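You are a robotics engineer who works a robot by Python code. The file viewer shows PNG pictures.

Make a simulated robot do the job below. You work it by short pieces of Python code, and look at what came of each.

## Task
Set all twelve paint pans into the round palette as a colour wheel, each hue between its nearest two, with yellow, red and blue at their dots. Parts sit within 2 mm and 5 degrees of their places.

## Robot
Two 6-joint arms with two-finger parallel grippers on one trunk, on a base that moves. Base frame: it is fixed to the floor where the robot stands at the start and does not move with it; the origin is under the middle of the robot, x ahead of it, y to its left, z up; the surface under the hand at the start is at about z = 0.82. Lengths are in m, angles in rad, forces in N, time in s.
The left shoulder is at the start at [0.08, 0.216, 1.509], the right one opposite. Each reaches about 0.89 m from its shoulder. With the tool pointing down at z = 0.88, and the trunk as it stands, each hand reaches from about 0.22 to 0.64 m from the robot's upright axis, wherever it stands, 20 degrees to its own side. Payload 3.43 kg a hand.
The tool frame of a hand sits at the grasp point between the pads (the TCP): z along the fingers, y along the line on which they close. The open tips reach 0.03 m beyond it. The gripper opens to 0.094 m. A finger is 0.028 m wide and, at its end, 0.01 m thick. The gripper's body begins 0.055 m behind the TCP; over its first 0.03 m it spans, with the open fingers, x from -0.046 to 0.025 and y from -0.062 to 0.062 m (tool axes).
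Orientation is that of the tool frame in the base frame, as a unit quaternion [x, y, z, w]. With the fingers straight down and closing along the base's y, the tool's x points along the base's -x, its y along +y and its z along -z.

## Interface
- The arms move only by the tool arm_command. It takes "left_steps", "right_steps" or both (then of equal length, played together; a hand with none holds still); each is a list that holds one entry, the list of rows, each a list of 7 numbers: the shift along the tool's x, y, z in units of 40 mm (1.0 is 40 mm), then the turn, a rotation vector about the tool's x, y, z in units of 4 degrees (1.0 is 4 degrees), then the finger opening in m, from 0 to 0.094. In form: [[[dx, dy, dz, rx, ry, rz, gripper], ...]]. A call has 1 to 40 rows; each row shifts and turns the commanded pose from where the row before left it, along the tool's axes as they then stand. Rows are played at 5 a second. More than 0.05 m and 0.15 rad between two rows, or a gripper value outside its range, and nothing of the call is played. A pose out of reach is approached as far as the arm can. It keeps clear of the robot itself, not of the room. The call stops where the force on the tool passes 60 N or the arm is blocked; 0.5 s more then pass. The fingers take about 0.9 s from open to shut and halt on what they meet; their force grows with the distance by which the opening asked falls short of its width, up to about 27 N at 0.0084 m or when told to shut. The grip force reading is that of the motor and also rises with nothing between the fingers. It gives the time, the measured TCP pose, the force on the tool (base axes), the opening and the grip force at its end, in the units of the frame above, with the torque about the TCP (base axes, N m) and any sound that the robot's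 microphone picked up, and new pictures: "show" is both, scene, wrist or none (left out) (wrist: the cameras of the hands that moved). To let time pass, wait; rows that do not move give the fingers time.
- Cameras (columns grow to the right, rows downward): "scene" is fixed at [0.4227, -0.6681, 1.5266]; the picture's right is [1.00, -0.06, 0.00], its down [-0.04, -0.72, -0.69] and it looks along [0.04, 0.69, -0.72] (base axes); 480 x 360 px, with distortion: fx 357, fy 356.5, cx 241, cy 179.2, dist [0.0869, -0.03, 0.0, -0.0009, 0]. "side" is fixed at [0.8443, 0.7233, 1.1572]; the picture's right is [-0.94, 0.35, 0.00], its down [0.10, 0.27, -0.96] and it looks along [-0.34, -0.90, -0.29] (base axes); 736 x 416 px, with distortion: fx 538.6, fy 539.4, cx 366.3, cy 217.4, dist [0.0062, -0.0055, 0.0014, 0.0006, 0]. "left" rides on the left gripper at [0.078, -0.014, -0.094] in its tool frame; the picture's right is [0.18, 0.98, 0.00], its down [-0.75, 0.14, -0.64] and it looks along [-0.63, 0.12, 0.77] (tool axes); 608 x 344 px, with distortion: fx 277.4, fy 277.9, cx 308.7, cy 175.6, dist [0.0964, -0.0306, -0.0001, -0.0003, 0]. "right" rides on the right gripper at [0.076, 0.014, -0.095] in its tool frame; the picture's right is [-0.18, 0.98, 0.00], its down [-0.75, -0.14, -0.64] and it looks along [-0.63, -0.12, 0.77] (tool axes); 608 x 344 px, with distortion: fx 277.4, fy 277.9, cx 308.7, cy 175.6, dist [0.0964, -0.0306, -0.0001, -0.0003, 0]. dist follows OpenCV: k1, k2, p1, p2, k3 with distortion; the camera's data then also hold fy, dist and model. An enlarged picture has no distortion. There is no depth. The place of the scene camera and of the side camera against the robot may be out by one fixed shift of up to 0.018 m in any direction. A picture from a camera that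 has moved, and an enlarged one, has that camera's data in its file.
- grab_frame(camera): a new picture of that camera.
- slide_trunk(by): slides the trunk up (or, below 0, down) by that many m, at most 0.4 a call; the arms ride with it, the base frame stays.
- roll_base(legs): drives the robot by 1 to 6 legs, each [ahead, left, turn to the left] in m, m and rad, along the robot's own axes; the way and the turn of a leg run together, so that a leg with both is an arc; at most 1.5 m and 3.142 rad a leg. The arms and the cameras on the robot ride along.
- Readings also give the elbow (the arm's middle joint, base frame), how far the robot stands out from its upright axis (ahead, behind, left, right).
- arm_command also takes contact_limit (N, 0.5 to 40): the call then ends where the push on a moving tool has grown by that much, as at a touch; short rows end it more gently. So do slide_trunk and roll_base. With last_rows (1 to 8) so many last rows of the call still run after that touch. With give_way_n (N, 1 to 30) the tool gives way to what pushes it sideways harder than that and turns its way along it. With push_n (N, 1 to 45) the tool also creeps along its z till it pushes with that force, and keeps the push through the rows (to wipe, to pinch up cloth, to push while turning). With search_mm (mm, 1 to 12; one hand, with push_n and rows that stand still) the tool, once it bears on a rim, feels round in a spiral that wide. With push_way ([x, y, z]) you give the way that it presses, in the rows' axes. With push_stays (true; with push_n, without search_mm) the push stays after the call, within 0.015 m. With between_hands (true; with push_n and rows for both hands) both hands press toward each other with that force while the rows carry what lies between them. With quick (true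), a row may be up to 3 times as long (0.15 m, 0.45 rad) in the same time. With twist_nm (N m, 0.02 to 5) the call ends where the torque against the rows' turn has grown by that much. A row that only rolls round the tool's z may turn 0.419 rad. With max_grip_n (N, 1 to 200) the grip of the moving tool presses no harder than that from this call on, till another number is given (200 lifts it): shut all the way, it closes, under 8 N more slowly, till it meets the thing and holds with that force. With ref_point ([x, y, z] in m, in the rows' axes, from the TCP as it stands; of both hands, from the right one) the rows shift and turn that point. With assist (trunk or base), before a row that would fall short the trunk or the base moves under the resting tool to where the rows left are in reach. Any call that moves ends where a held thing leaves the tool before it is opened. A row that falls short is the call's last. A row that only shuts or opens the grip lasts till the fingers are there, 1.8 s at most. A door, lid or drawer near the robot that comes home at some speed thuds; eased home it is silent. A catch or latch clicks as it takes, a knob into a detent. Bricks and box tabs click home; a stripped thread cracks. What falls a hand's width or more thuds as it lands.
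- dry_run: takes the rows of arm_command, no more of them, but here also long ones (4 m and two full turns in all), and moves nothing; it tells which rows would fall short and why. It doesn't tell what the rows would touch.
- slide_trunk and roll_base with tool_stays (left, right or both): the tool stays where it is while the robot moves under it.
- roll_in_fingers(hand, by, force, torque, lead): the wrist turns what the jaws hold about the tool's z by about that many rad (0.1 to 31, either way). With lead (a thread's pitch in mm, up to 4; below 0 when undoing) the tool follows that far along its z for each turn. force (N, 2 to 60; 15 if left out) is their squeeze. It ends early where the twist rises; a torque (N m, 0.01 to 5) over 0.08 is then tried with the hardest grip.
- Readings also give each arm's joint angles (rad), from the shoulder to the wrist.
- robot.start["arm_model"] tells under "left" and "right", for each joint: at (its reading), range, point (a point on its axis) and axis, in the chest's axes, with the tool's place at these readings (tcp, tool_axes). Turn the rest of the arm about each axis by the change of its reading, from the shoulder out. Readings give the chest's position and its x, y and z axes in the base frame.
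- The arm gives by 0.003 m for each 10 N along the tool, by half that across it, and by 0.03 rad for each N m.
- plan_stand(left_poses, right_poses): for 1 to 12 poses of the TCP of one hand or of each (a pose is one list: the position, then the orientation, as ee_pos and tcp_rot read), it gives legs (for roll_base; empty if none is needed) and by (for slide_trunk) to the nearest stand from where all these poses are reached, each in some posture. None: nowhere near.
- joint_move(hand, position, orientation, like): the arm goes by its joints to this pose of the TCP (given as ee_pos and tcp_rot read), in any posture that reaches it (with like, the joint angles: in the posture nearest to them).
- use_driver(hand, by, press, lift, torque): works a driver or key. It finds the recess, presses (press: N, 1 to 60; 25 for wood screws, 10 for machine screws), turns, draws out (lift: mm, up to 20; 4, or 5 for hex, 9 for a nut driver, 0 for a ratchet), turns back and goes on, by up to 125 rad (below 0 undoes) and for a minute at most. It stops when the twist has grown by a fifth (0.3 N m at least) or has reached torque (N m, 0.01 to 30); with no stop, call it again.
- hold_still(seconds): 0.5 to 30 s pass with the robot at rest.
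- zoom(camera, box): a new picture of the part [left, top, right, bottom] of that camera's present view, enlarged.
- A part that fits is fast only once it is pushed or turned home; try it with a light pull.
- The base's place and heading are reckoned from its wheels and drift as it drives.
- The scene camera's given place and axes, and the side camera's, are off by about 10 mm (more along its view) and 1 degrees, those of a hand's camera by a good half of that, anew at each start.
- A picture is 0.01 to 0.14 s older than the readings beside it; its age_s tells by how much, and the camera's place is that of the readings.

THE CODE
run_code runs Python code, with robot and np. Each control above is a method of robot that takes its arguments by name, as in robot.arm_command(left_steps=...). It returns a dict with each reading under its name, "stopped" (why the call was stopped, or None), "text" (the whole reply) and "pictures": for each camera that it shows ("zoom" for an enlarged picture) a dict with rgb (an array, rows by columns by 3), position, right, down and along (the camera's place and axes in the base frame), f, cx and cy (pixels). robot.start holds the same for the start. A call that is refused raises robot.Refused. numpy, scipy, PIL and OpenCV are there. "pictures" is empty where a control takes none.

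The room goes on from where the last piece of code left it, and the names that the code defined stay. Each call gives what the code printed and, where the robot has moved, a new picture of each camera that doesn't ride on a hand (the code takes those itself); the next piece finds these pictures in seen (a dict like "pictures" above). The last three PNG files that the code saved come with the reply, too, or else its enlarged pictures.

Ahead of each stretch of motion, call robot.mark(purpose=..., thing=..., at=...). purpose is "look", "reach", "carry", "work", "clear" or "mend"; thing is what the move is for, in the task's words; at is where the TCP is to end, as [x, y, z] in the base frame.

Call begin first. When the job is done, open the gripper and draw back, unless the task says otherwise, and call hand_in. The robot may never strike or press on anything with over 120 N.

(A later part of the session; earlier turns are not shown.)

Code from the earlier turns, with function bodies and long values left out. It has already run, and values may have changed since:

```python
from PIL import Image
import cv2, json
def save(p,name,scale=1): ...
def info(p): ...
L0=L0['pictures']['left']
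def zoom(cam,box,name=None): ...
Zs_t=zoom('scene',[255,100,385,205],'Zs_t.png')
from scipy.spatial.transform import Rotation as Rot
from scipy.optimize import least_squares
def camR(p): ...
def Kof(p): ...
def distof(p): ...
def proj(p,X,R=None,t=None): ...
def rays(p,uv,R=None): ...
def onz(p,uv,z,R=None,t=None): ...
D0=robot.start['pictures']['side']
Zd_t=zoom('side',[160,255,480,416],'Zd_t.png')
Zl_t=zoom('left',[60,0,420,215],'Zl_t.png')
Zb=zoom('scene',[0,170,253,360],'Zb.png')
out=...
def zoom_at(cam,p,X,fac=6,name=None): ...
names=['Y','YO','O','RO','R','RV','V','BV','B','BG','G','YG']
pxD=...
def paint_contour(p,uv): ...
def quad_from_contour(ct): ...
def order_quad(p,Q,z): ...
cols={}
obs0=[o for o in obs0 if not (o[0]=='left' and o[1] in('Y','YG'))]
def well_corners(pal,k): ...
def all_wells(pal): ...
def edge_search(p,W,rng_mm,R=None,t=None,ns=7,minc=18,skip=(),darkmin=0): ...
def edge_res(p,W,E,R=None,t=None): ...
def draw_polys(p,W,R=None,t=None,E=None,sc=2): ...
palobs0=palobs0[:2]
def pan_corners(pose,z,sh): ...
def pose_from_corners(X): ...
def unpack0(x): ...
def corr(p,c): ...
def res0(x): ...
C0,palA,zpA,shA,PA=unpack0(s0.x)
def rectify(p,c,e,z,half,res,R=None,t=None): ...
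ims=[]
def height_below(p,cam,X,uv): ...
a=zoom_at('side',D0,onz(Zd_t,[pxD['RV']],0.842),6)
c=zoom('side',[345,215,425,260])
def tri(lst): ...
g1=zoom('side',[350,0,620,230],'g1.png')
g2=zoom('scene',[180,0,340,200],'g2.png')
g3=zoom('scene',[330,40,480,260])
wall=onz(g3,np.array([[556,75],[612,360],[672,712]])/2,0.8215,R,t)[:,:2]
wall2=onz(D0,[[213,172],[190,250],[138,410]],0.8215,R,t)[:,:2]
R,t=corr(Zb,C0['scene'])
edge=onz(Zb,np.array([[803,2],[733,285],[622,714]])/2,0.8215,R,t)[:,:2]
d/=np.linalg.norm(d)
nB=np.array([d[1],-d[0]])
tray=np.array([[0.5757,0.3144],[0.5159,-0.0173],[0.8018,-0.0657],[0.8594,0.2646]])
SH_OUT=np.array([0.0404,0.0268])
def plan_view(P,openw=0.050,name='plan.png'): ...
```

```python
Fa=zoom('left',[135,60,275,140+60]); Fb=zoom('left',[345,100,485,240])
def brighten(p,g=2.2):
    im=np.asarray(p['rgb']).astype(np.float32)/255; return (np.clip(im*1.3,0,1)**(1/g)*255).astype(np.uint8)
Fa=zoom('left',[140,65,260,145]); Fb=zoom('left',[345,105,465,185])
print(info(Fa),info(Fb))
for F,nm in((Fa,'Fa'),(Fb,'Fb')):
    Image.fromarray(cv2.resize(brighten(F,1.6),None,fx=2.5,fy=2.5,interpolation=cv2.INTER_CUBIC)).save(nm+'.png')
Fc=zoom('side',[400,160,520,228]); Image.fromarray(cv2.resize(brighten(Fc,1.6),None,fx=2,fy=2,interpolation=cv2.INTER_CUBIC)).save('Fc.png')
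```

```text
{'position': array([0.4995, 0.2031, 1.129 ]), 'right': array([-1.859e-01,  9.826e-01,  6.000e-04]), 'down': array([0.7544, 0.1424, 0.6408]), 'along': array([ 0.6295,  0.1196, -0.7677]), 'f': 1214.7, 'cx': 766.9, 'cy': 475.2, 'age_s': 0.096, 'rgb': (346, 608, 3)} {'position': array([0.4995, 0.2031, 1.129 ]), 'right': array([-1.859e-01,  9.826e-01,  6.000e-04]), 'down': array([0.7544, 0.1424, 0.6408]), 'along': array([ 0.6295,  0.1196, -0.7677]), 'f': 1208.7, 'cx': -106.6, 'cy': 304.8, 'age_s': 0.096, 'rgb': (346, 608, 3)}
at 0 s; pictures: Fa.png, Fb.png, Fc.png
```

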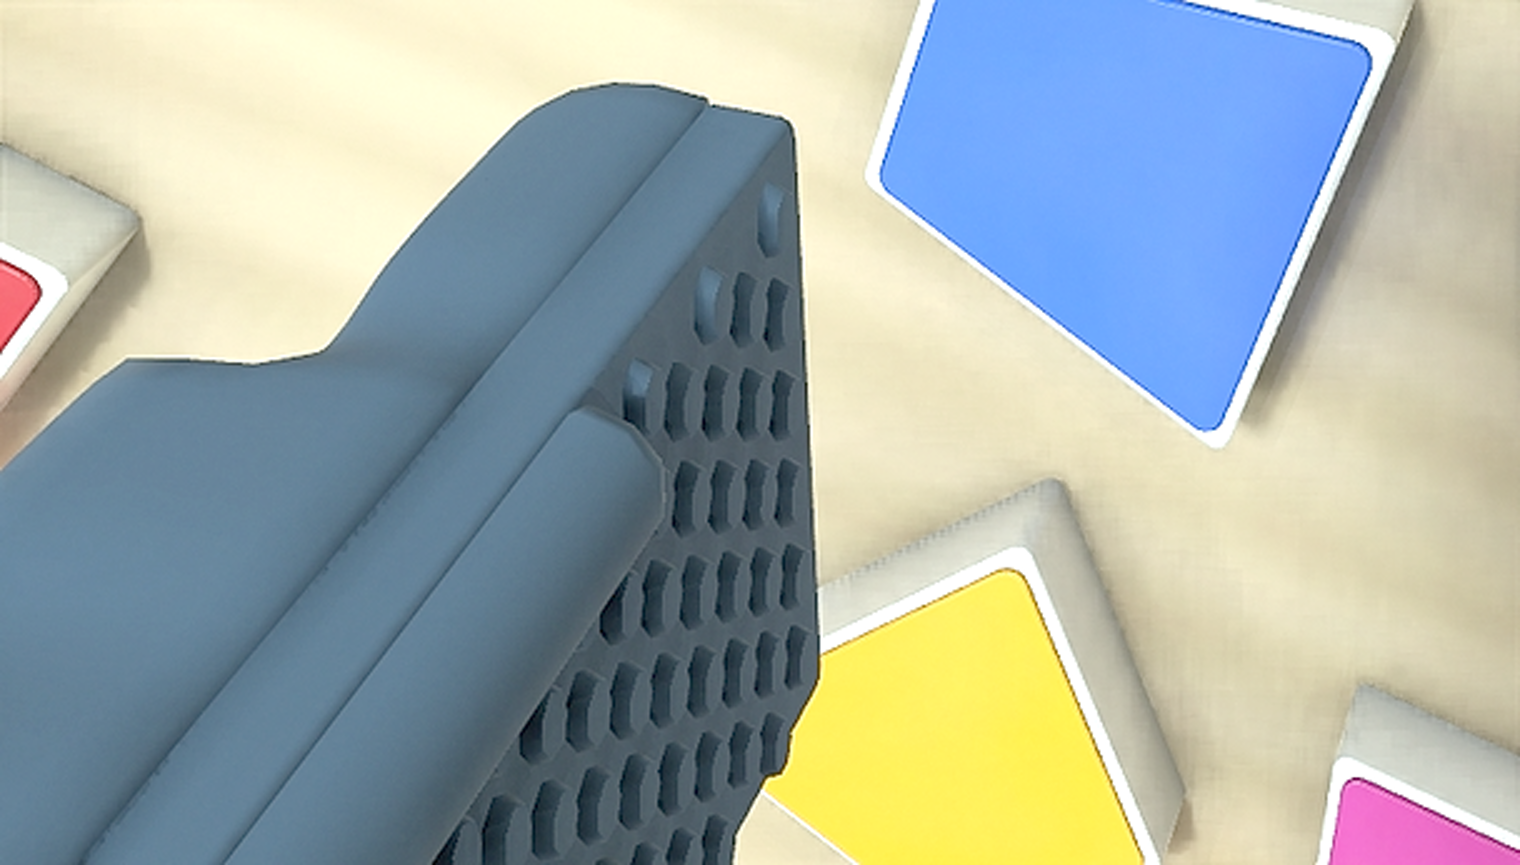

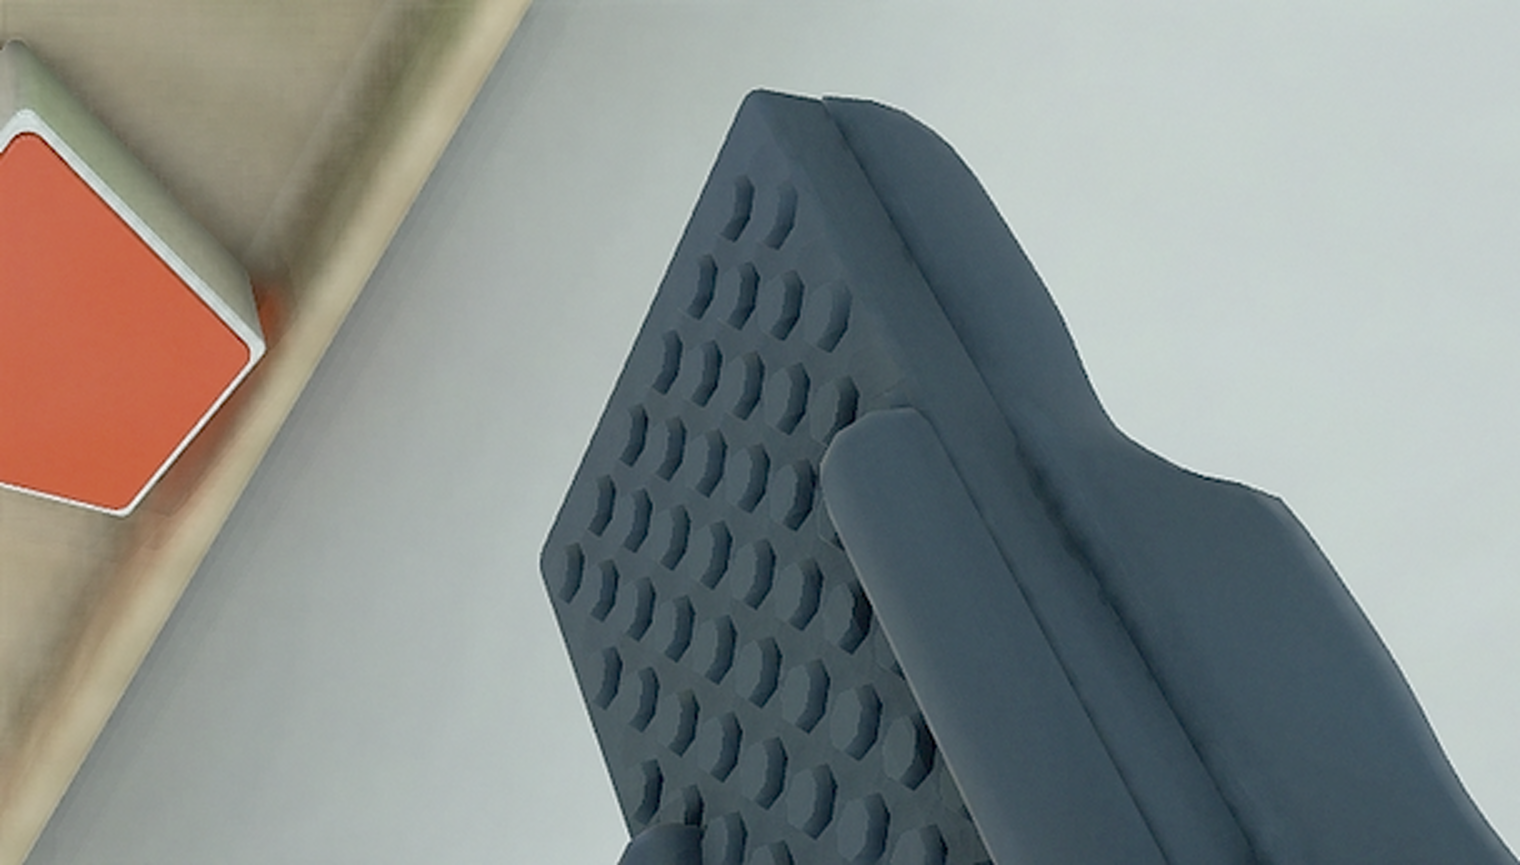

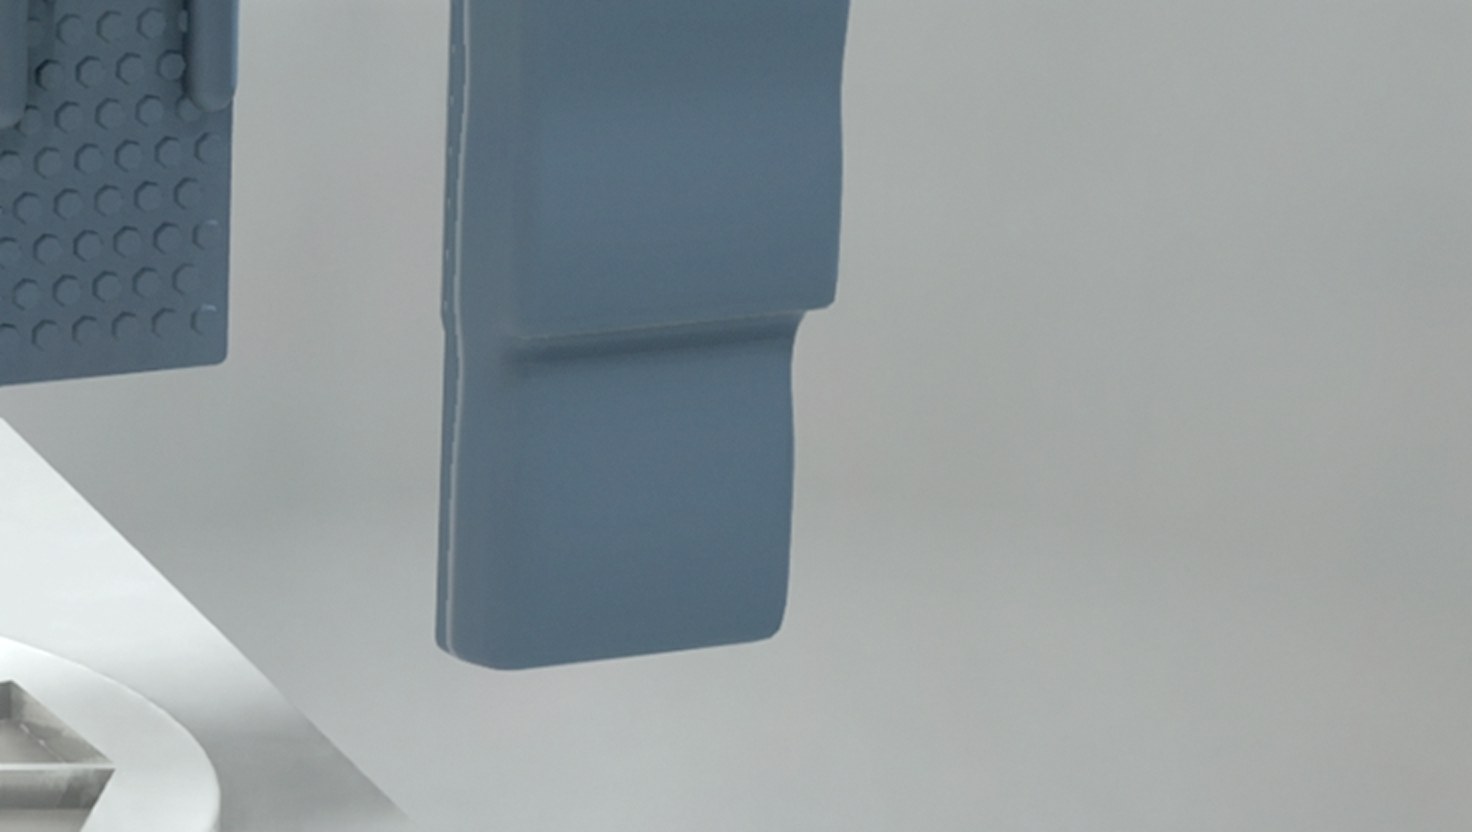

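```python
# nominal mount, from the start picture with the tool straight down
Rt0=np.diag([-1.,1,-1])
RTC=Rt0.T@camR(L0); TTC=np.array([0.0780,-0.0138,-0.0935])
print(RTC.round(4))
cv=lambda uv:(np.array(uv,float)+.5)/2.5-.5
fing_obs=[(Fa,cv((793,120)),1,-1),(Fa,cv((819,683)),-1,-1),(Fb,cv((750,90)),1,1),(Fb,cv((540,563)),-1,1)]
def mount(c): return Rot.from_rotvec(c[3:]).as_matrix()@RTC, TTC+c[:3]
def fing_res(c,hw,rec):
    R,t=mount(c)
    return np.concatenate([proj(p,[sx*hw,sy*(0.047+rec),0.03],R,t)[0]-uv for p,uv,sx,sy in fing_obs])
rot0=Rt0.T@C0['left'][3:]
s=least_squares(lambda x:np.r_[fing_res(x[:6],x[6],x[7])/1.5,(x[3:6]-rot0)/0.003,(x[6]-0.0137)/0.0005,(x[7]-0.0008)/0.0004],np.r_[np.zeros(6),0.014,0.0005],x_scale=1e-3)
print((s.x[:3]*1e3).round(1),np.degrees(s.x[3:6]).round(2),s.x[6:],s.fun.round(1),'BA gave',(Rt0.T@C0['left'][:3]*1e3).round(1),np.degrees(rot0).round(2))
mount0=s.x[:6].copy()
AM=robot.start['arm_model']['left']
def fk(q,M=AM):
    R=np.eye(3);t=np.zeros(3)
    for i in range(7):
        ax=np.array(M['axis'][i]);
        if not ax.any(): continue
        Ri=Rot.from_rotvec(ax/np.linalg.norm(ax)*(q[i]-M['at'][i])).as_matrix(); pi=np.array(M['point'][i])
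        t=t+R@(pi-Ri@pi); R=R@Ri
    return R@np.array(M['tcp'])+t, R@np.array(M['tool_axes']).T
def Rdown(phi): return np.array([[np.cos(phi),np.sin(phi),0],[np.sin(phi),-np.cos(phi),0],[0,0,-1]]).T
def ik_planar(r,dz):
    f=lambda x:(fk([0.003,x[0],0,x[1],0,-(x[0]+x[1]),0])[0][[0,2]]-[0.0796+r,dz])
    s=least_squares(f,[0.4,1.3]); return s.x[0],s.x[1],-(s.x[0]+s.x[1]),np.linalg.norm(s.fun)
for drop in(0.10,0.13,0.16):
    for r,z in[(0.59,0.866),(0.33,0.866),(0.33,0.92),(0.37,0.92),(0.37,0.94)]:
        print(drop,r,z,np.round(ik_planar(r,z-1.5086+drop),3))
tgt_k={'Y':0,'YG':1,'G':2,'BG':3,'B':4,'BV':5,'V':6,'RV':7,'R':8,'RO':9,'O':10,'YO':11}
def well_pose(pal,k):
    a=pal[2]+k*np.pi/6; r=(pal[4]+pal[5])/2; return np.array([pal[0]+r*np.cos(a),pal[1]+r*np.sin(a),a])
for hd in(-45,-52,-60):
    h=np.radians(hd); sh=np.array([[np.cos(h),-np.sin(h)],[np.sin(h),np.cos(h)]])@[0.0796,0.2156]
    print(hd,sh.round(3),[round(float(np.linalg.norm(PA[n][:2]-sh)),3) for n in names],[round(float(np.linalg.norm(well_pose(palA,k)[:2]-sh)),3) for k in range(12)])
R,t=corr(D0,C0['side']); print('stool',[onz(D0,[[595,267]],z,R,t).round(2) for z in(.45,.6,.7)])
```

```text
[[ 1.859e-01 -7.544e-01 -6.295e-01]
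 [ 9.826e-01  1.424e-01  1.196e-01]
 [-6.000e-04 -6.408e-01  7.677e-01]]
[-8.4  3.5 -2.6] [ 0.04 -0.32 -0.13] [0.01372886 0.00079469] [-0.1  0.3  0.1 -0.2  0.4 -0.2 -0.4  0.   0.1  0.1 -0.1  0.1 -0. ] BA gave [-5.1 -0.4 -0.4] [ 0.03 -0.34 -0.1 ]
0.1 0.59 0.866 [ 0.845  0.441 -1.285  0.   ]
0.1 0.33 0.866 [-0.071  1.84  -1.769  0.   ]
0.1 0.33 0.92 [-0.046  1.986 -1.939  0.   ]
0.1 0.37 0.92 [ 0.061  1.864 -1.926  0.   ]
0.1 0.37 0.94 [ 0.076  1.911 -1.987  0.   ]
0.13 0.59 0.866 [ 0.769  0.687 -1.456  0.   ]
0.13 0.33 0.866 [-0.06   1.924 -1.863  0.   ]
0.13 0.33 0.92 [-0.021  2.057 -2.036  0.   ]
0.13 0.37 0.92 [ 0.085  1.934 -2.019  0.   ]
0.13 0.37 0.94 [ 0.104  1.976 -2.081  0.   ]
0.16 0.59 0.866 [ 0.742  0.833 -1.575  0.   ]
0.16 0.33 0.866 [-0.042  2.    -1.958  0.   ]
0.16 0.33 0.92 [ 0.012  2.121 -2.133  0.   ]
0.16 0.37 0.92 [ 0.116  1.996 -2.112  0.   ]
0.16 0.37 0.94 [ 0.14   2.034 -2.174  0.   ]
-45 [0.209 0.096] [0.389, 0.496, 0.545, 0.5, 0.467, 0.519, 0.585, 0.439, 0.424, 0.577, 0.436, 0.593] [0.5, 0.468, 0.428, 0.39, 0.368, 0.37, 0.395, 0.433, 0.472, 0.504, 0.52, 0.519]
-52 [0.219 0.07 ] [0.377, 0.489, 0.531, 0.501, 0.453, 0.514, 0.583, 0.437, 0.418, 0.567, 0.439, 0.587] [0.475, 0.443, 0.403, 0.365, 0.342, 0.342, 0.367, 0.405, 0.445, 0.476, 0.493, 0.493]
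-60 [0.227 0.039] [0.369, 0.486, 0.521, 0.507, 0.443, 0.515, 0.586, 0.441, 0.418, 0.562, 0.447, 0.585] [0.448, 0.417, 0.378, 0.339, 0.314, 0.313, 0.336, 0.374, 0.414, 0.446, 0.464, 0.465]
stool [array([[-0.52, -0.63,  0.45]]), array([[-0.23, -0.34,  0.6 ]]), array([[-0.04, -0.15,  0.7 ]])]
at 0 s; pictures: none, as the robot has not moved
```

```python
wrap=lambda a:(a+np.pi)%(2*np.pi)-np.pi
HD=np.radians(-50); SHO=np.array([[np.cos(HD),-np.sin(HD)],[np.sin(HD),np.cos(HD)]])@[0.0796,0.2156]
def q7of(xy,phi):
    d=np.array(xy[:2])-SHO; return wrap(phi-np.pi-np.arctan2(d[1],d[0]))
def wall_gap(xy,phi):
    R=Rdown(phi)[:2,:2]
    pts=np.array([[0.11,-0.04],[0.11,0.015],[-0.046,0.045],[-0.046,-0.045],[0.025,0.062],[0.025,-0.062],[-0.025,0.062],[-0.025,-0.062]])
    return 0.838-((np.array(xy[:2])+pts@R.T)@nB).max()
for n in names:
    w=well_pose(palA,tgt_k[n]); s=''
    for sg in(1,-1):
        a=q7of(PA[n],PA[n][2]+sg*np.pi/2); b=q7of(w,w[2]+sg*np.pi/2)
        s+=' | sg %+d pick %5.0f place %5.0f wall %.3f'%(sg,np.degrees(a),np.degrees(b),wall_gap(PA[n],PA[n][2]+sg*np.pi/2))
    print('%3s'%n,s)
```

```text
Y  | sg +1 pick   128 place   -51 wall 0.155 | sg -1 pick   -52 place   129 wall 0.196
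 YO  | sg +1 pick   120 place   -76 wall 0.060 | sg -1 pick   -60 place   104 wall 0.103
  O  | sg +1 pick  -118 place  -102 wall 0.037 | sg -1 pick    62 place    78 wall 0.037
 RO  | sg +1 pick   137 place  -127 wall 0.102 | sg -1 pick   -43 place    53 wall 0.164
  R  | sg +1 pick   -29 place  -154 wall 0.120 | sg -1 pick   151 place    26 wall 0.066
 RV  | sg +1 pick   163 place   177 wall 0.052 | sg -1 pick   -17 place    -3 wall 0.113
  V  | sg +1 pick   178 place   145 wall 0.010 | sg -1 pick    -2 place   -35 wall 0.056
 BV  | sg +1 pick   -19 place   110 wall 0.199 | sg -1 pick   161 place   -70 wall 0.140
  B  | sg +1 pick   -27 place    73 wall 0.191 | sg -1 pick   153 place  -107 wall 0.128
 BG  | sg +1 pick   163 place    38 wall -0.033 | sg -1 pick   -17 place  -142 wall 0.030
  G  | sg +1 pick   150 place     6 wall 0.175 | sg -1 pick   -30 place  -174 wall 0.235
 YG  | sg +1 pick    81 place   -24 wall 0.016 | sg -1 pick   -99 place   156 wall 0.016
at 0 s; pictures: none, as the robot has not moved
```

```python
robot.mark(purpose='reach',thing='yellow paint pan',at=[0.595,0.052,0.89])
r=robot.roll_base(legs=[[0,0,float(HD)]],tool_stays='left')
print(r['text'])
L1=robot.grab_frame(camera='left')['pictures']['left']; print(info(L1)); save(L1,'L1.png',2)
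rd1=r
```

```text
clock: 7.4
left_ee_pos: [0.5803, 0.2115, 1.0353]
left_tcp_rot: [0.006, 1.0, -0.001, 0.0]
left_wrist_force: [-0.3, 0.7, -0.3]
left_ft_torque: [-0.01, 0.03, 0.0]
left_grip_width: 0.094
left_finger_force: 0.0
left_joint angles: [1.243, 0.119, 0.0, 1.845, 0.002, -1.965, -0.372]
left_elbow: [0.2929, 0.1036, 1.1524]
right_ee_pos: [0.1682, -0.4304, 1.0356]
right_tcp_rot: [0.428, 0.904, 0.001, 0.001]
right_wrist_force: [0.3, -0.9, 0.4]
right_ft_torque: [-0.02, -0.02, 0.02]
right_grip_width: 0.0939
right_finger_force: 0.0
right_joint angles: [-0.202, 0.063, 0.0, 1.915, 0.002, -1.977, 0.204]
right_elbow: [-0.07, -0.2373, 1.1462]
trunk travel left (down, up): [-0.84, 0.0]
robot x, y, heading: [-0.0022, 0.0013, -0.885]
stands out: [0.485, 0.408, 0.634, 0.347]
chest position: [-0.0003, 0.0003, 1.5086]
chest axes: [[0.6341, -0.7733, -0.0001], [0.7733, 0.6341, 0.0001], [0.0, -0.0002, 1.0]]
{'position': array([0.5016, 0.198 , 1.1293]), 'right': array([-1.711e-01,  9.853e-01, -7.000e-04]), 'down': array([0.7549, 0.1315, 0.6425]), 'along': array([ 0.6331,  0.1094, -0.7662]), 'f': 277.4, 'cx': 308.7, 'cy': 175.6, 'fy': 277.9, 'dist': array([ 0.0964, -0.0306, -0.0001, -0.0003,  0.    ]), 'model': 'radial', 'age_s': 0.1, 'rgb': (344, 608, 3)}
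at 7 s; pictures: scene, side, L1.png
```

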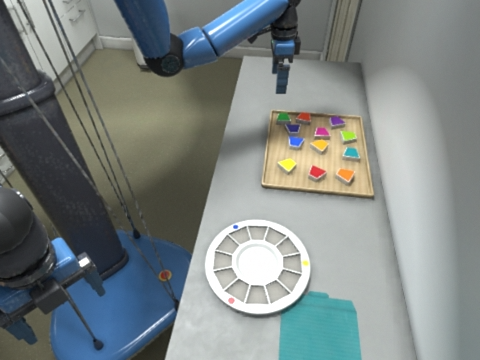

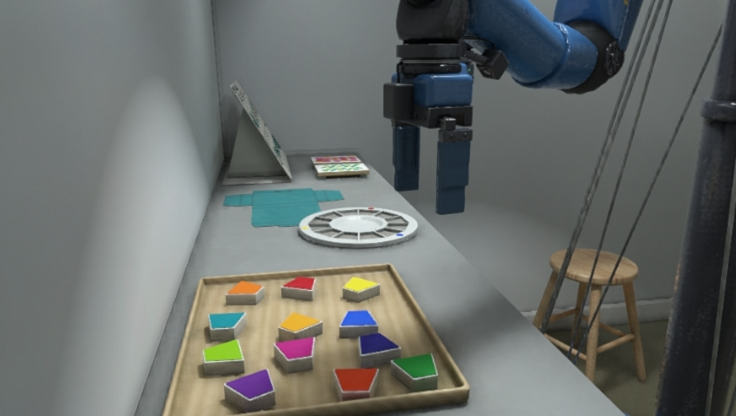

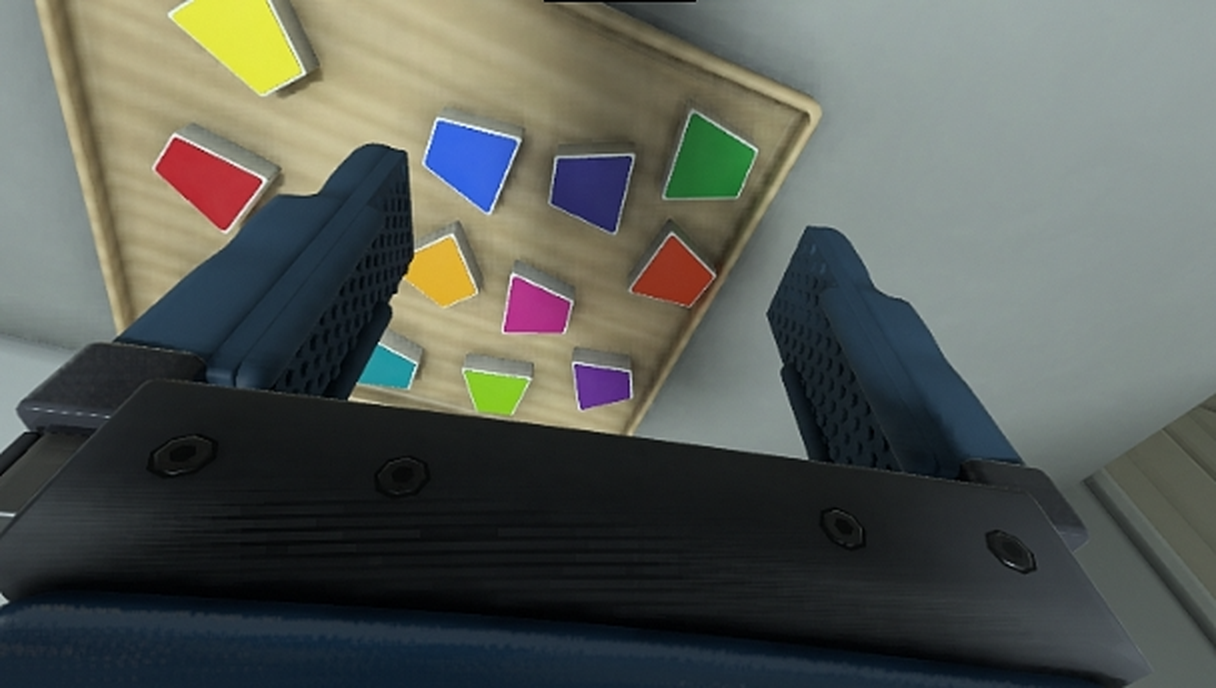

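```python
def tool_of(p):
    R=camR(p)@RTC.T; return R,np.array(p['position'])-R@TTC
def cam_from_tool(Rt,tt,m):
    R,t=mount(m); return Rt@R,tt+Rt@t
def zoom_poly(full,Xs,R,t,margin=10,cam='left'):
    Xc=(Xs-t)@R
    if (Xc[:,2]<0.03).any() or (abs(Xc[:,:2]/Xc[:,2:])>1.3).any(): return None
    U=proj(full,Xs,R,t); H,W=np.asarray(full['rgb']).shape[:2]
    if U.min()<2 or U[:,0].max()>W-3 or U[:,1].max()>H-3: return None
    lo=U.min(0)-margin; hi=U.max(0)+margin; c=(lo+hi)/2; h=max((hi-lo)[1]/2,H/12); w=max((hi-lo)[0]/2,W/12)
    box=[max(0,int(c[0]-w)),max(0,int(c[1]-h)),min(W,int(c[0]+w)+1),min(H,int(c[1]+h)+1)]
    return zoom(cam,box)
def observe_quad(full,Xs,R,t,tol=0.004,cam='left',margin=10):
    p=zoom_poly(full,Xs,R,t,margin,cam)
    if p is None: return None
    ct,c=paint_contour(p,proj(p,Xs.mean(0),R,t)[0])
    if ct is None or (c.max()-c.min())/(c.max()+1)<0.4: return None
    Q,res=quad_from_contour(ct)
    if Q is None or res>0.6: return None
    X=onz(p,Q,Xs[:,2].mean(),R,t)
    if np.cross(X[1,:2]-X[0,:2],X[2,:2]-X[1,:2])<0: Q=Q[::-1];X=X[::-1]
    k=min(range(4),key=lambda k:np.abs((np.roll(X,-k,0)-X.mean(0))-(Xs-Xs.mean(0))).sum()); Q=np.roll(Q,-k,0);X=np.roll(X,-k,0)
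    L=np.linalg.norm(np.roll(X,-1,0)-X,axis=1); L0_=np.linalg.norm(np.roll(Xs,-1,0)-Xs,axis=1); ratio=L/L0_
    if ratio.max()-ratio.min()>0.04 or abs(ratio.mean()-1)>0.08: return None
    if np.linalg.norm(X.mean(0)-Xs.mean(0))>0.015: return None
    return p,Q
def rotxy(P,ang): 
    c,s=np.cos(ang),np.sin(ang); return np.array([c*P[0]-s*P[1],s*P[0]+c*P[1],P[2]+ang])
ST=dict(m=mount0.copy(),zp=zpA-0.0,sh=shA.copy(),P={n:rotxy(PA[n]+[0.003,0.004,0],np.radians(-0.75)) for n in names},pal=palA.copy())
ST['pal'][:3]=rotxy(palA[:3]+[0.003,0.004,0],np.radians(-0.75))
views=[]; intray=list(names)
def take_view(rd,tag,which=None):
    full=robot.grab_frame(camera='left')['pictures']['left']
    Rt,tt=tool_of(full); R,t=cam_from_tool(Rt,tt,ST['m'])
    v=dict(tag=tag,full=full,Rt=Rt,tt=tt,rd={k:rd[k] for k in rd if k.startswith('left') or k.startswith('chest')},pans={},wells=[],seated={})
    for n in (intray if which is None else which):
        o=observe_quad(full,pan_corners(ST['P'][n],ST['zp'],ST['sh']),R,t)
        if o: v['pans'][n]=o
    views.append(v); return v
v=take_view(rd1,'afterturn'); print(list(v['pans']),v['tt'],rd1['left_ee_pos'])
r=robot.slide_trunk(by=-0.11); print(r['text']); rd2=r
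v=take_view(r,'lowered'); print(list(v['pans']),v['tt'],r['left_ee_pos']); save(v['full'],'L2.png',2)
```

```text
['RO', 'R', 'RV', 'V', 'BV', 'B', 'G', 'YG'] [0.58002782 0.21053972 1.03598054] [0.5803, 0.2115, 1.0353]
clock: 9.3
left_ee_pos: [0.5808, 0.2105, 0.927]
left_tcp_rot: [0.006, 1.0, 0.0, 0.0]
left_wrist_force: [-0.1, 0.0, 0.9]
left_ft_torque: [-0.01, 0.01, -0.03]
left_grip_width: 0.094
left_finger_force: 0.2
left_joint angles: [1.243, 0.12, 0.0, 1.845, 0.0, -1.965, -0.37]
left_elbow: [0.2951, 0.1063, 1.0452]
right_ee_pos: [0.1693, -0.43, 0.9264]
right_tcp_rot: [0.428, 0.904, 0.0, 0.001]
right_wrist_force: [-0.1, -0.2, 0.0]
right_ft_torque: [0.02, 0.0, 0.0]
right_grip_width: 0.0939
right_finger_force: 0.0
right_joint angles: [-0.202, 0.063, 0.0, 1.915, 0.0, -1.976, 0.204]
right_elbow: [-0.0688, -0.2372, 1.0406]
trunk travel left (down, up): [-0.73, 0.11]
robot x, y, heading: [-0.0022, 0.0013, -0.885]
stands out: [0.484, 0.408, 0.634, 0.347]
chest position: [0.0008, 0.0003, 1.3993]
chest axes: [[0.6342, -0.7731, 0.0], [0.7731, 0.6342, 0.0], [0.0001, 0.0, 1.0]]
['RO', 'BV'] [0.58091017 0.20889296 0.92655943] [0.5808, 0.2105, 0.927]
at 9 s; pictures: scene, side, L2.png
```

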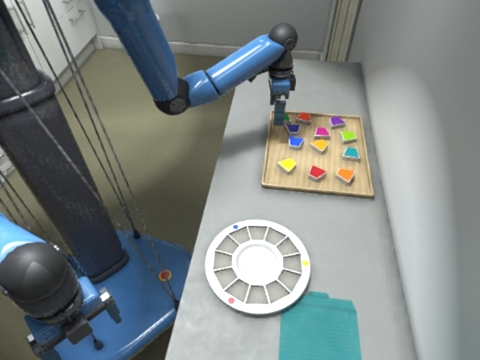

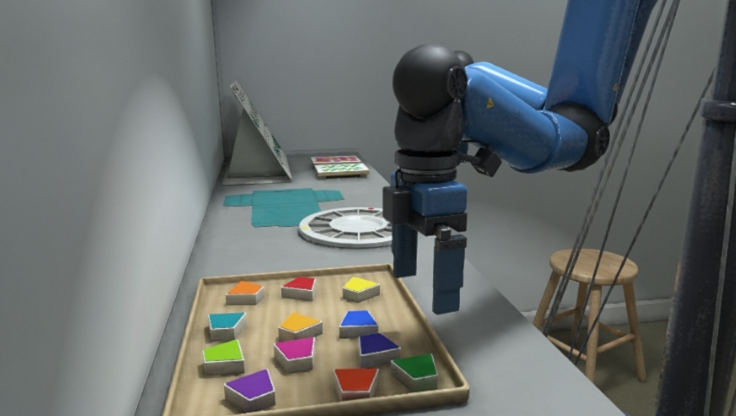

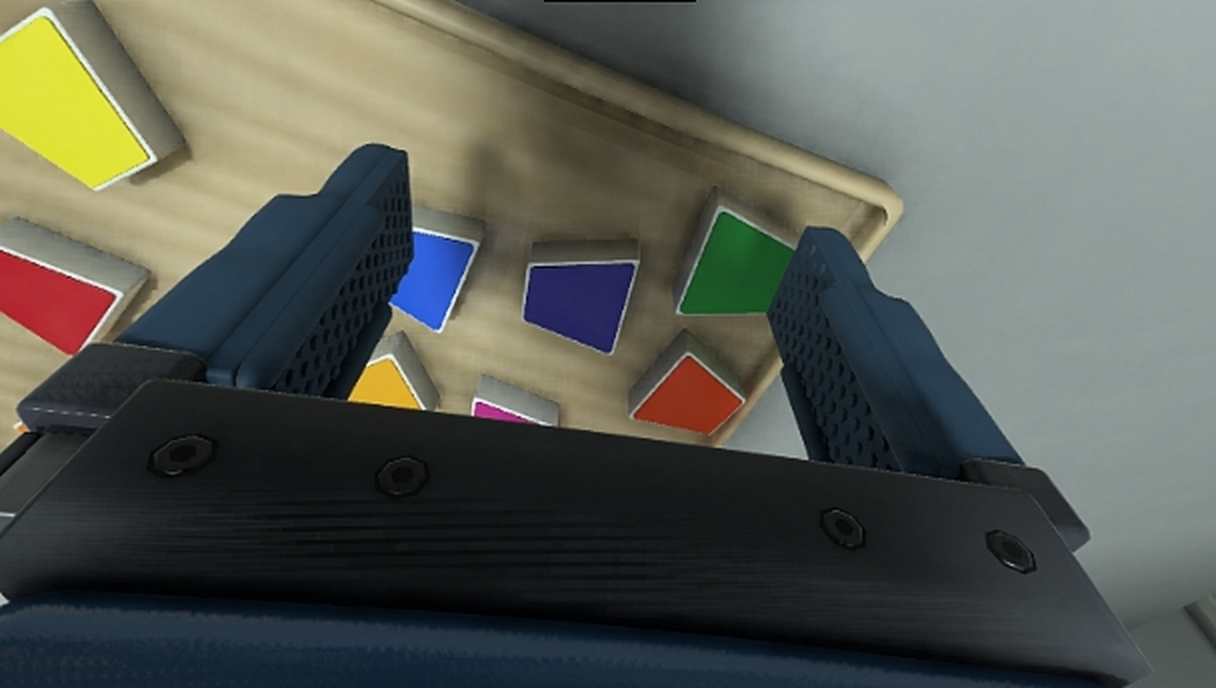

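```python
HS=0.00085
def quad_pts(Q):
    return np.array([(0,i,*(Q[i]+s*(Q[(i+1)%4]-Q[i]))) for i in range(4) for s in(0.15,0.85)])
def paint_res(p,Q,Xs,R,t,up=np.array([0,0,1.])):
    # Xs: paint outline at the body's top; edges turned away from the camera show at the slab's top
    A=Xs;B=np.roll(Xs,-1,0); nout=np.cross(B-A,up); nout/=np.linalg.norm(nout,axis=1)[:,None]
    v=t-(A+B)/2; tanv=(nout*v).sum(1)/(v@up)
    h=HS*(tanv<0)
    U=proj(p,np.vstack([A+h[:,None]*up,B+h[:,None]*up]),R,t); a,b=U[:4],U[4:]
    T=b-a; T/=np.linalg.norm(T,axis=1)[:,None]; Qn=np.roll(Q,-1,0)
    r=[]
    for s in(0.15,0.85):
        D=Q+s*(Qn-Q)-a; r.append(T[:,0]*D[:,1]-T[:,1]*D[:,0])
    return np.concatenate(r)
def drift(R,t,d):
    Rz=Rot.from_rotvec([0,0,d[2]]).as_matrix(); return Rz@R,Rz@t+[d[0],d[1],0]
def view_tool(v,dv):
    return Rot.from_rotvec(dv[3:]).as_matrix()@v['Rt'], (v['tt']+np.array(v['rd']['left_ee_pos']))/2+dv[:3]
G=dict(m=mount0.copy(),fing=np.array([0.0137,0.0008]),zp=np.array([0.8428]),sh=shA.copy(),pal=ST['pal'].copy(),dr=np.array([0,0,np.radians(-0.75)]),
       c_scene=C0['scene'].copy(),c_side=C0['side'].copy(),c_right=C0['right'].copy(),v_start=np.zeros(6))
for n in names: G['P_'+n]=ST['P'][n].copy()
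vstart=dict(Rt=tool_of(L0)[0],tt=tool_of(L0)[1],rd=robot.start)
SV=np.array([0.0004]*3+[0.001]*3)
def blocks():
    B=[]
    def startcam(g,cam,p):
        if cam=='left': return drift(*cam_from_tool(*view_tool(vstart,g['v_start']),g['m']),g['dr'])
        return drift(*corr(p,g['c_'+cam]),g['dr'])
    ck=lambda cam:['dr','m','v_start'] if cam=='left' else ['dr','c_'+cam]
    for cam,n,p,Q in obs0:
        B.append((ck(cam)+['P_'+n,'zp','sh'],lambda g,cam=cam,n=n,p=p,Q=Q:paint_res(p,Q,pan_corners(g['P_'+n],g['zp'][0],g['sh']),*startcam(g,cam,p))/(0.5 if cam=='left' else 1.0)))
    for cam,p,E in palobs0:
        B.append((ck(cam)+['pal'],lambda g,cam=cam,p=p,E=E:edge_res(p,all_wells(g['pal']),E,*startcam(g,cam,p))/1.5))
    for c in('scene','side','right'):
        sg=np.array([0.015]*3+[0.012]*3) if c!='right' else np.array([0.005]*3+[0.007]*3)
        B.append((['c_'+c],lambda g,c=c,sg=sg:g['c_'+c]/sg))
    B.append((['v_start'],lambda g:g['v_start']/SV))
    B.append((['dr'],lambda g:(g['dr']-[0,0,-0.013])/[0.004,0.004,0.01]))
    B.append((['m','fing'],lambda g:np.r_[fing_res(g['m'],*g['fing'])/1.5,(g['fing']-[0.0137,0.0008])/[0.0005,0.0004],g['m'][3:]/0.01]))
    for i,v in enumerate(views):
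        k='v%d'%i; G.setdefault(k,np.zeros(6))
        B.append(([k],lambda g,k=k:g[k]/SV))
        vc=lambda g,v=v,k=k:cam_from_tool(*view_tool(v,g[k]),g['m'])
        for n,(p,Q) in v['pans'].items():
            B.append(([k,'m','P_'+n,'zp','sh'],lambda g,n=n,p=p,Q=Q,vc=vc:paint_res(p,Q,pan_corners(g['P_'+n],g['zp'][0],g['sh']),*vc(g))/0.5))
        for p,E in v['wells']:
            B.append(([k,'m','pal'],lambda g,p=p,E=E,vc=vc:edge_res(p,all_wells(g['pal']),E,*vc(g))/1.0))
        for n,(p,Q) in v['seated'].items():
            B.append(([k,'m','S_'+n,'zs','sh'],lambda g,n=n,p=p,Q=Q,vc=vc:paint_res(p,Q,pan_corners(g['S_'+n],g['zs'][0],g['sh']),*vc(g))/0.5))
    return B
def solve(B,free=None,iters=6,verbose=False):
    keys=[k for k in G if any(k in b[0] for b in B) and (free is None or k in free)]
    B=[b for b in B if any(k in keys for k in b[0])]
    off={};n=0
    for k in keys: off[k]=n;n+=len(G[k])
    for it in range(iters):
        H=np.zeros((n,n));b=np.zeros(n);cost=0;cnt=0
        for ks,f in B:
            r=f(G); w=1/np.sqrt(1+(r/2)**2) if len(ks)>1 else np.ones(len(r)); idx=[];J=[]
            for k in ks:
                if k not in off: continue
                for j in range(len(G[k])):
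                    G[k][j]+=1e-6; J.append((f(G)-r)/1e-6); G[k][j]-=1e-6; idx.append(off[k]+j)
            J=np.array(J).T; H[np.ix_(idx,idx)]+=J.T@(J*w[:,None]); b[idx]+=J.T@(w*r); cost+=(w*r*r).sum();cnt+=len(r)
        dx=-np.linalg.solve(H+np.eye(n)*1e-2,b)
        for k in keys: G[k]+=dx[off[k]:off[k]+len(G[k])]
        if verbose: print(it,np.sqrt(cost/cnt),abs(dx).max())
        if abs(dx).max()<2e-5: break
    Cov=np.linalg.inv(H+np.eye(n)*1e-2); sd={k:np.sqrt(np.diag(Cov))[off[k]:off[k]+len(G[k])] for k in keys}
    ST.update(m=G['m'],zp=G['zp'][0],sh=G['sh'],pal=G['pal'],P={n_:G['P_'+n_] for n_ in names})
    return np.sqrt(cost/cnt),sd
def report(sd,keys):
    for k in keys: print(k,(G[k]*1e3).round(2),'+-',(sd[k]*1e3).round(2) if k in sd else '')
import time; t0=time.time()
rms,sd=solve(blocks(),iters=8,verbose=True); print(time.time()-t0)
report(sd,['m','fing','zp','sh','pal','dr','v_start','v0','v1','P_Y','P_O'])
```

```text
0 2.857593413828462 0.01104594566194497
1 0.38547410832467777 0.002165554879633598
2 0.3494942438411527 8.382863348275589e-05
3 0.3492417695254297 1.3773738781617247e-05
1.98276686668396
m [-8.41  3.76 -2.23  2.23 -6.35 -1.43] +- [0.59 0.26 1.03 1.07 1.25 1.84]
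fing [13.7   0.69] +- [0.14 0.38]
zp [841.91] +- [1.57]
sh [38.18 25.01] +- [0.17 0.12]
pal [ 483.5  -259.66  -95.53  833.08   58.24  100.12    1.63] +- [1.16 2.1  2.14 1.61 0.27 0.45 0.05]
dr [ -0.55   1.95 -14.76] +- [0.57 0.92 1.28]
v_start [ 0.01  0.02  0.03  0.21 -1.21 -0.13] +- [0.4  0.4  0.28 0.74 0.79 0.97]
v0 [-0.43 -1.06 -0.19 -0.9   1.1  -0.27] +- [0.3  0.3  0.28 0.74 0.78 0.83]
v1 [0.43 1.04 0.13 0.7  0.02 0.36] +- [0.3  0.3  0.38 0.9  0.93 0.84]
P_Y [  600.05    46.57 -2550.67] +- [0.86 0.8  9.18]
P_O [ 752.33   -1.73 -632.71] +- [1.36 1.05 9.02]
at 9 s; pictures: none, as the robot has not moved
```

```python
def phi_of(R): return np.arctan2(R[1,0]-R[0,1]*-1*0+R[0,1],R[0,0]-R[1,1])
Rv,tv=view_tool(views[-1],G['v1'])
CMD=dict(p=tv.copy(),phi=phi_of(Rv),g=0.094); print(CMD,np.degrees(CMD['phi']))
SHO=np.array([-0.0,0.0005])+np.array([[np.cos(-.884),-np.sin(-.884)],[np.sin(-.884),np.cos(-.884)]])@[0.0796,0.2156]
def rows_from(poses):
    rows=[]; p=CMD['p'].copy(); phi=CMD['phi']
    for (q,ph,g) in poses:
        d=Rdown(phi).T@(np.array(q)-p)
        rows.append([*(d/0.04),0.,0.,-np.degrees(ph-phi)/4,g]); p=np.array(q);phi=ph
    return [[float(x) for x in r] for r in rows]
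def play(poses,**kw):
    rows=rows_from(poses)
    r=robot.arm_command(left_steps=[rows],**kw)
    CMD.update(p=np.array(poses[-1][0],float),phi=poses[-1][1],g=poses[-1][2])
    q=r['left_tcp_rot']; R=Rot.from_quat(q).as_matrix()
    print('t %.1f stop %s pos %s dcmd(mm) %s dphi %.2f tilt %s F %s w %.4f gf %.1f q7 %.0f'%(r['clock'],r['stopped'],r['left_ee_pos'],((np.array(r['left_ee_pos'])-CMD['p'])*1e3).round(1),np.degrees(wrap(phi_of(R)-CMD['phi'])),R[:2,2].round(3),r['left_wrist_force'],r['left_grip_width'],r['left_finger_force'],np.degrees(r['left_joint angles'][6])))
    extra=[l for l in r['text'].split('\n') if not l.startswith(('clock','left_','right_','trunk','robot x','stands','chest'))]
    if extra: print(extra)
    return r
def ease(s,a=0.25):
    s=np.clip(s,0,1); vm=1/(1-a)
    f=lambda u: vm*(u/2-a/(2*np.pi)*np.sin(np.pi*u/a))
    return np.where(s<a,f(s),np.where(s>1-a,1-f(1-s),vm*(s-a/2)))
def dphi_to(goal_xy,goal_phi):
    az=lambda xy:np.arctan2(xy[1]-SHO[1],xy[0]-SHO[0])
    return q7of(goal_xy,goal_phi)-q7of(CMD['p'],CMD['phi'])+az(goal_xy)-az(CMD['p'])
def travel(goal,goal_phi,g_end=None,ztop=0.912,n_up=3,n_dn=3,lag=2,lead=2):
    p0=CMD['p'].copy(); goal=np.array(goal,float); dphi=dphi_to(goal,goal_phi); g0=CMD['g']; g_end=g0 if g_end is None else g_end
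    D=np.linalg.norm(goal[:2]-p0[:2]); M=int(np.ceil(max(D/0.040,abs(dphi)/0.145,4)/0.75)); N=M+lag+lead
    poses=[]
    for i in range(1,N+1):
        s=float(ease((i-lag)/M)); xy=p0[:2]+s*(goal[:2]-p0[:2])
        z=p0[2]+(ztop-p0[2])*float(ease(i/(n_up+1),.5))+(goal[2]-ztop)*float(ease((i-(N-n_dn-1))/(n_dn+1),.5))
        poses.append((np.r_[xy,z],CMD['phi']+s*dphi,g0 if i<=lag+1 else g_end))
    return poses
SG={'Y':-1,'R':-1,'B':1,'O':-1,'G':1,'BG':-1,'YO':-1,'YG':1,'V':-1,'RV':-1,'RO':-1,'BV':1}
def dry(poses): 
    r=robot.dry_run(left_steps=[rows_from(poses)]); print('dry:',len(poses),r['text'][:300])
n='Y'; P=ST['P'][n]
goal=[P[0],P[1],ST['zp']+0.05]
poses=travel(goal,P[2]+SG[n]*np.pi/2,0.054,ztop=CMD['p'][2],n_dn=5,lag=0,lead=0)
dry(poses)
robot.mark(purpose='reach',thing='yellow paint pan',at=[float(P[0]),float(P[1]),float(ST['zp']+0.023)])
r=play(poses)
v=take_view(r,'hover_Y'); print(list(v['pans']),v['tt'].round(4)); save(v['full'],'L.png',2)
rms,sd=solve(blocks()); print(rms); report(sd,['m','zp','sh','v2','P_Y'])
```

```text
{'p': array([0.58128591, 0.21073476, 0.9269129 ]), 'phi': np.float64(3.127152365408248), 'g': 0.094} 179.17263243224482
dry: 9 every row is in reach
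t 11.6 stop None pos [0.6002, 0.0474, 0.8905] dcmd(mm) [ 0.1  0.8 -1.4] dphi 0.09 tilt [-0.004 -0.003] F [0.3, -0.8, -0.6] w 0.0540 gf 0.1 q7 -52
["left joints allow a turn about the tool's z of: [2.094, -3.84]"]
['Y', 'YO'] [0.5982 0.0461 0.8905]
0.36226463689393873
m [-8.35  3.54 -2.73  1.33 -4.99 -2.13] +- [0.45 0.24 0.79 0.9  1.14 1.65]
zp [841.37] +- [1.19]
sh [38.31 25.08] +- [0.11 0.08]
v2 [-0.12  0.18  0.01  1.02 -0.52 -0.35] +- [0.32 0.35 0.32 0.92 0.9  0.89]
P_Y [  600.68    46.26 -2549.88] +- [0.55 0.48 2.76]
at 12 s; pictures: scene, side, L.png
```

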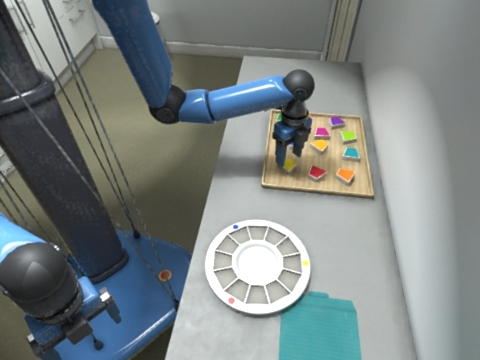

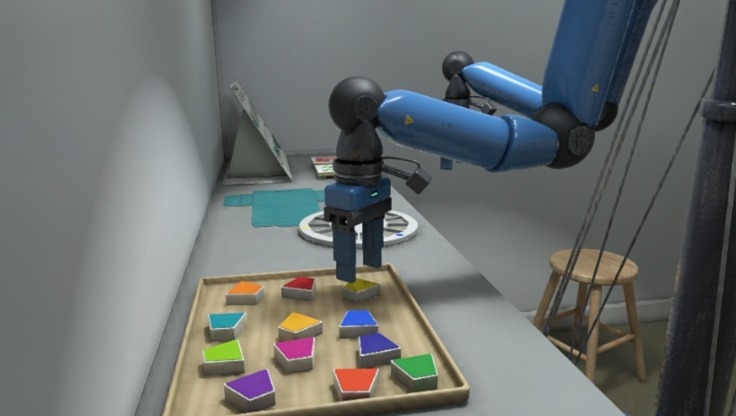

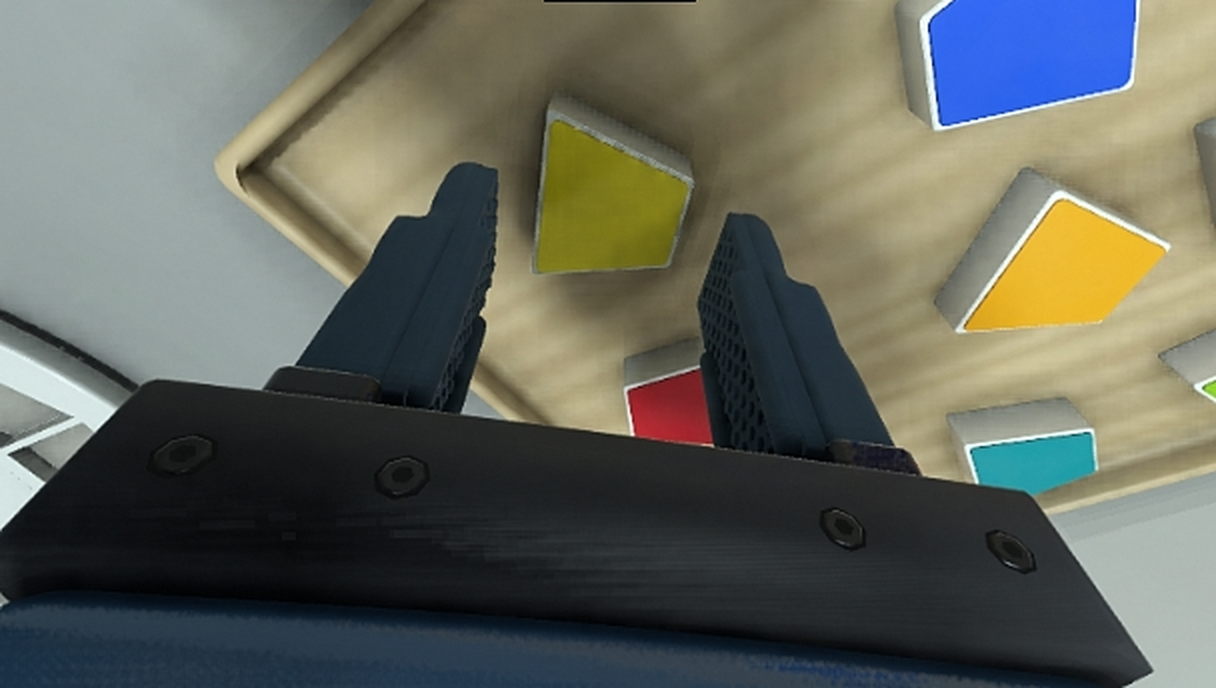

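```python
def cur_tool():
    i=len(views)-1; return view_tool(views[i],G['v%d'%i])
def grasp(n,depth=0.0065,gclose=0.035,off=(0,0),**kw):
    Rv,tv=cur_tool(); P=ST['P'][n]
    phi_t=P[2]+SG[n]*np.pi/2; dphi=wrap(phi_t-phi_of(Rv))
    tip=tv+Rv@[0,0,0.03]
    d=np.array([P[0],P[1],ST['zp']-depth])+Rdown(phi_t)@[off[0],off[1],0]-tip
    print('grasp corr mm',(d*1e3).round(2),'deg',np.degrees(dphi).round(2))
    assert np.linalg.norm(d[:2])<0.006 and abs(dphi)<0.1 and -0.04<d[2]<0
    p0=CMD['p'].copy();ph0=CMD['phi'];g=CMD['g']
    poses=[(p0+d*[a,a,b],ph0+a*dphi,g) for a,b in[(0.6,0.15),(1,0.5),(1,0.85),(1,1)]]
    poses+=[(p0+d,ph0+dphi,gclose)]*2
    return play(poses,**kw)
r=grasp('Y')
intray.remove('Y')
full=robot.grab_frame(camera='left')['pictures']['left']; 
z=zoom('left',[210,70,410,190],'zz.png')
R,t=corr(D0,C0['side']); zs=zoom_at('side',D0,[0.602,0.056,0.845],6,'zs.png')
```

```text
grasp corr mm [  1.68  -0.56 -25.64] deg 0.04
t 13.7 stop None pos [0.6003, 0.0476, 0.8643] dcmd(mm) [-1.4  1.6 -2. ] dphi 0.05 tilt [-0.005 -0.004] F [0.9, 0.6, 0.7] w 0.0405 gf 16.2 q7 -52
["left joints allow a turn about the tool's z of: [2.094, -3.84]"]
at 14 s; pictures: scene, side, zz.png, zs.png
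```

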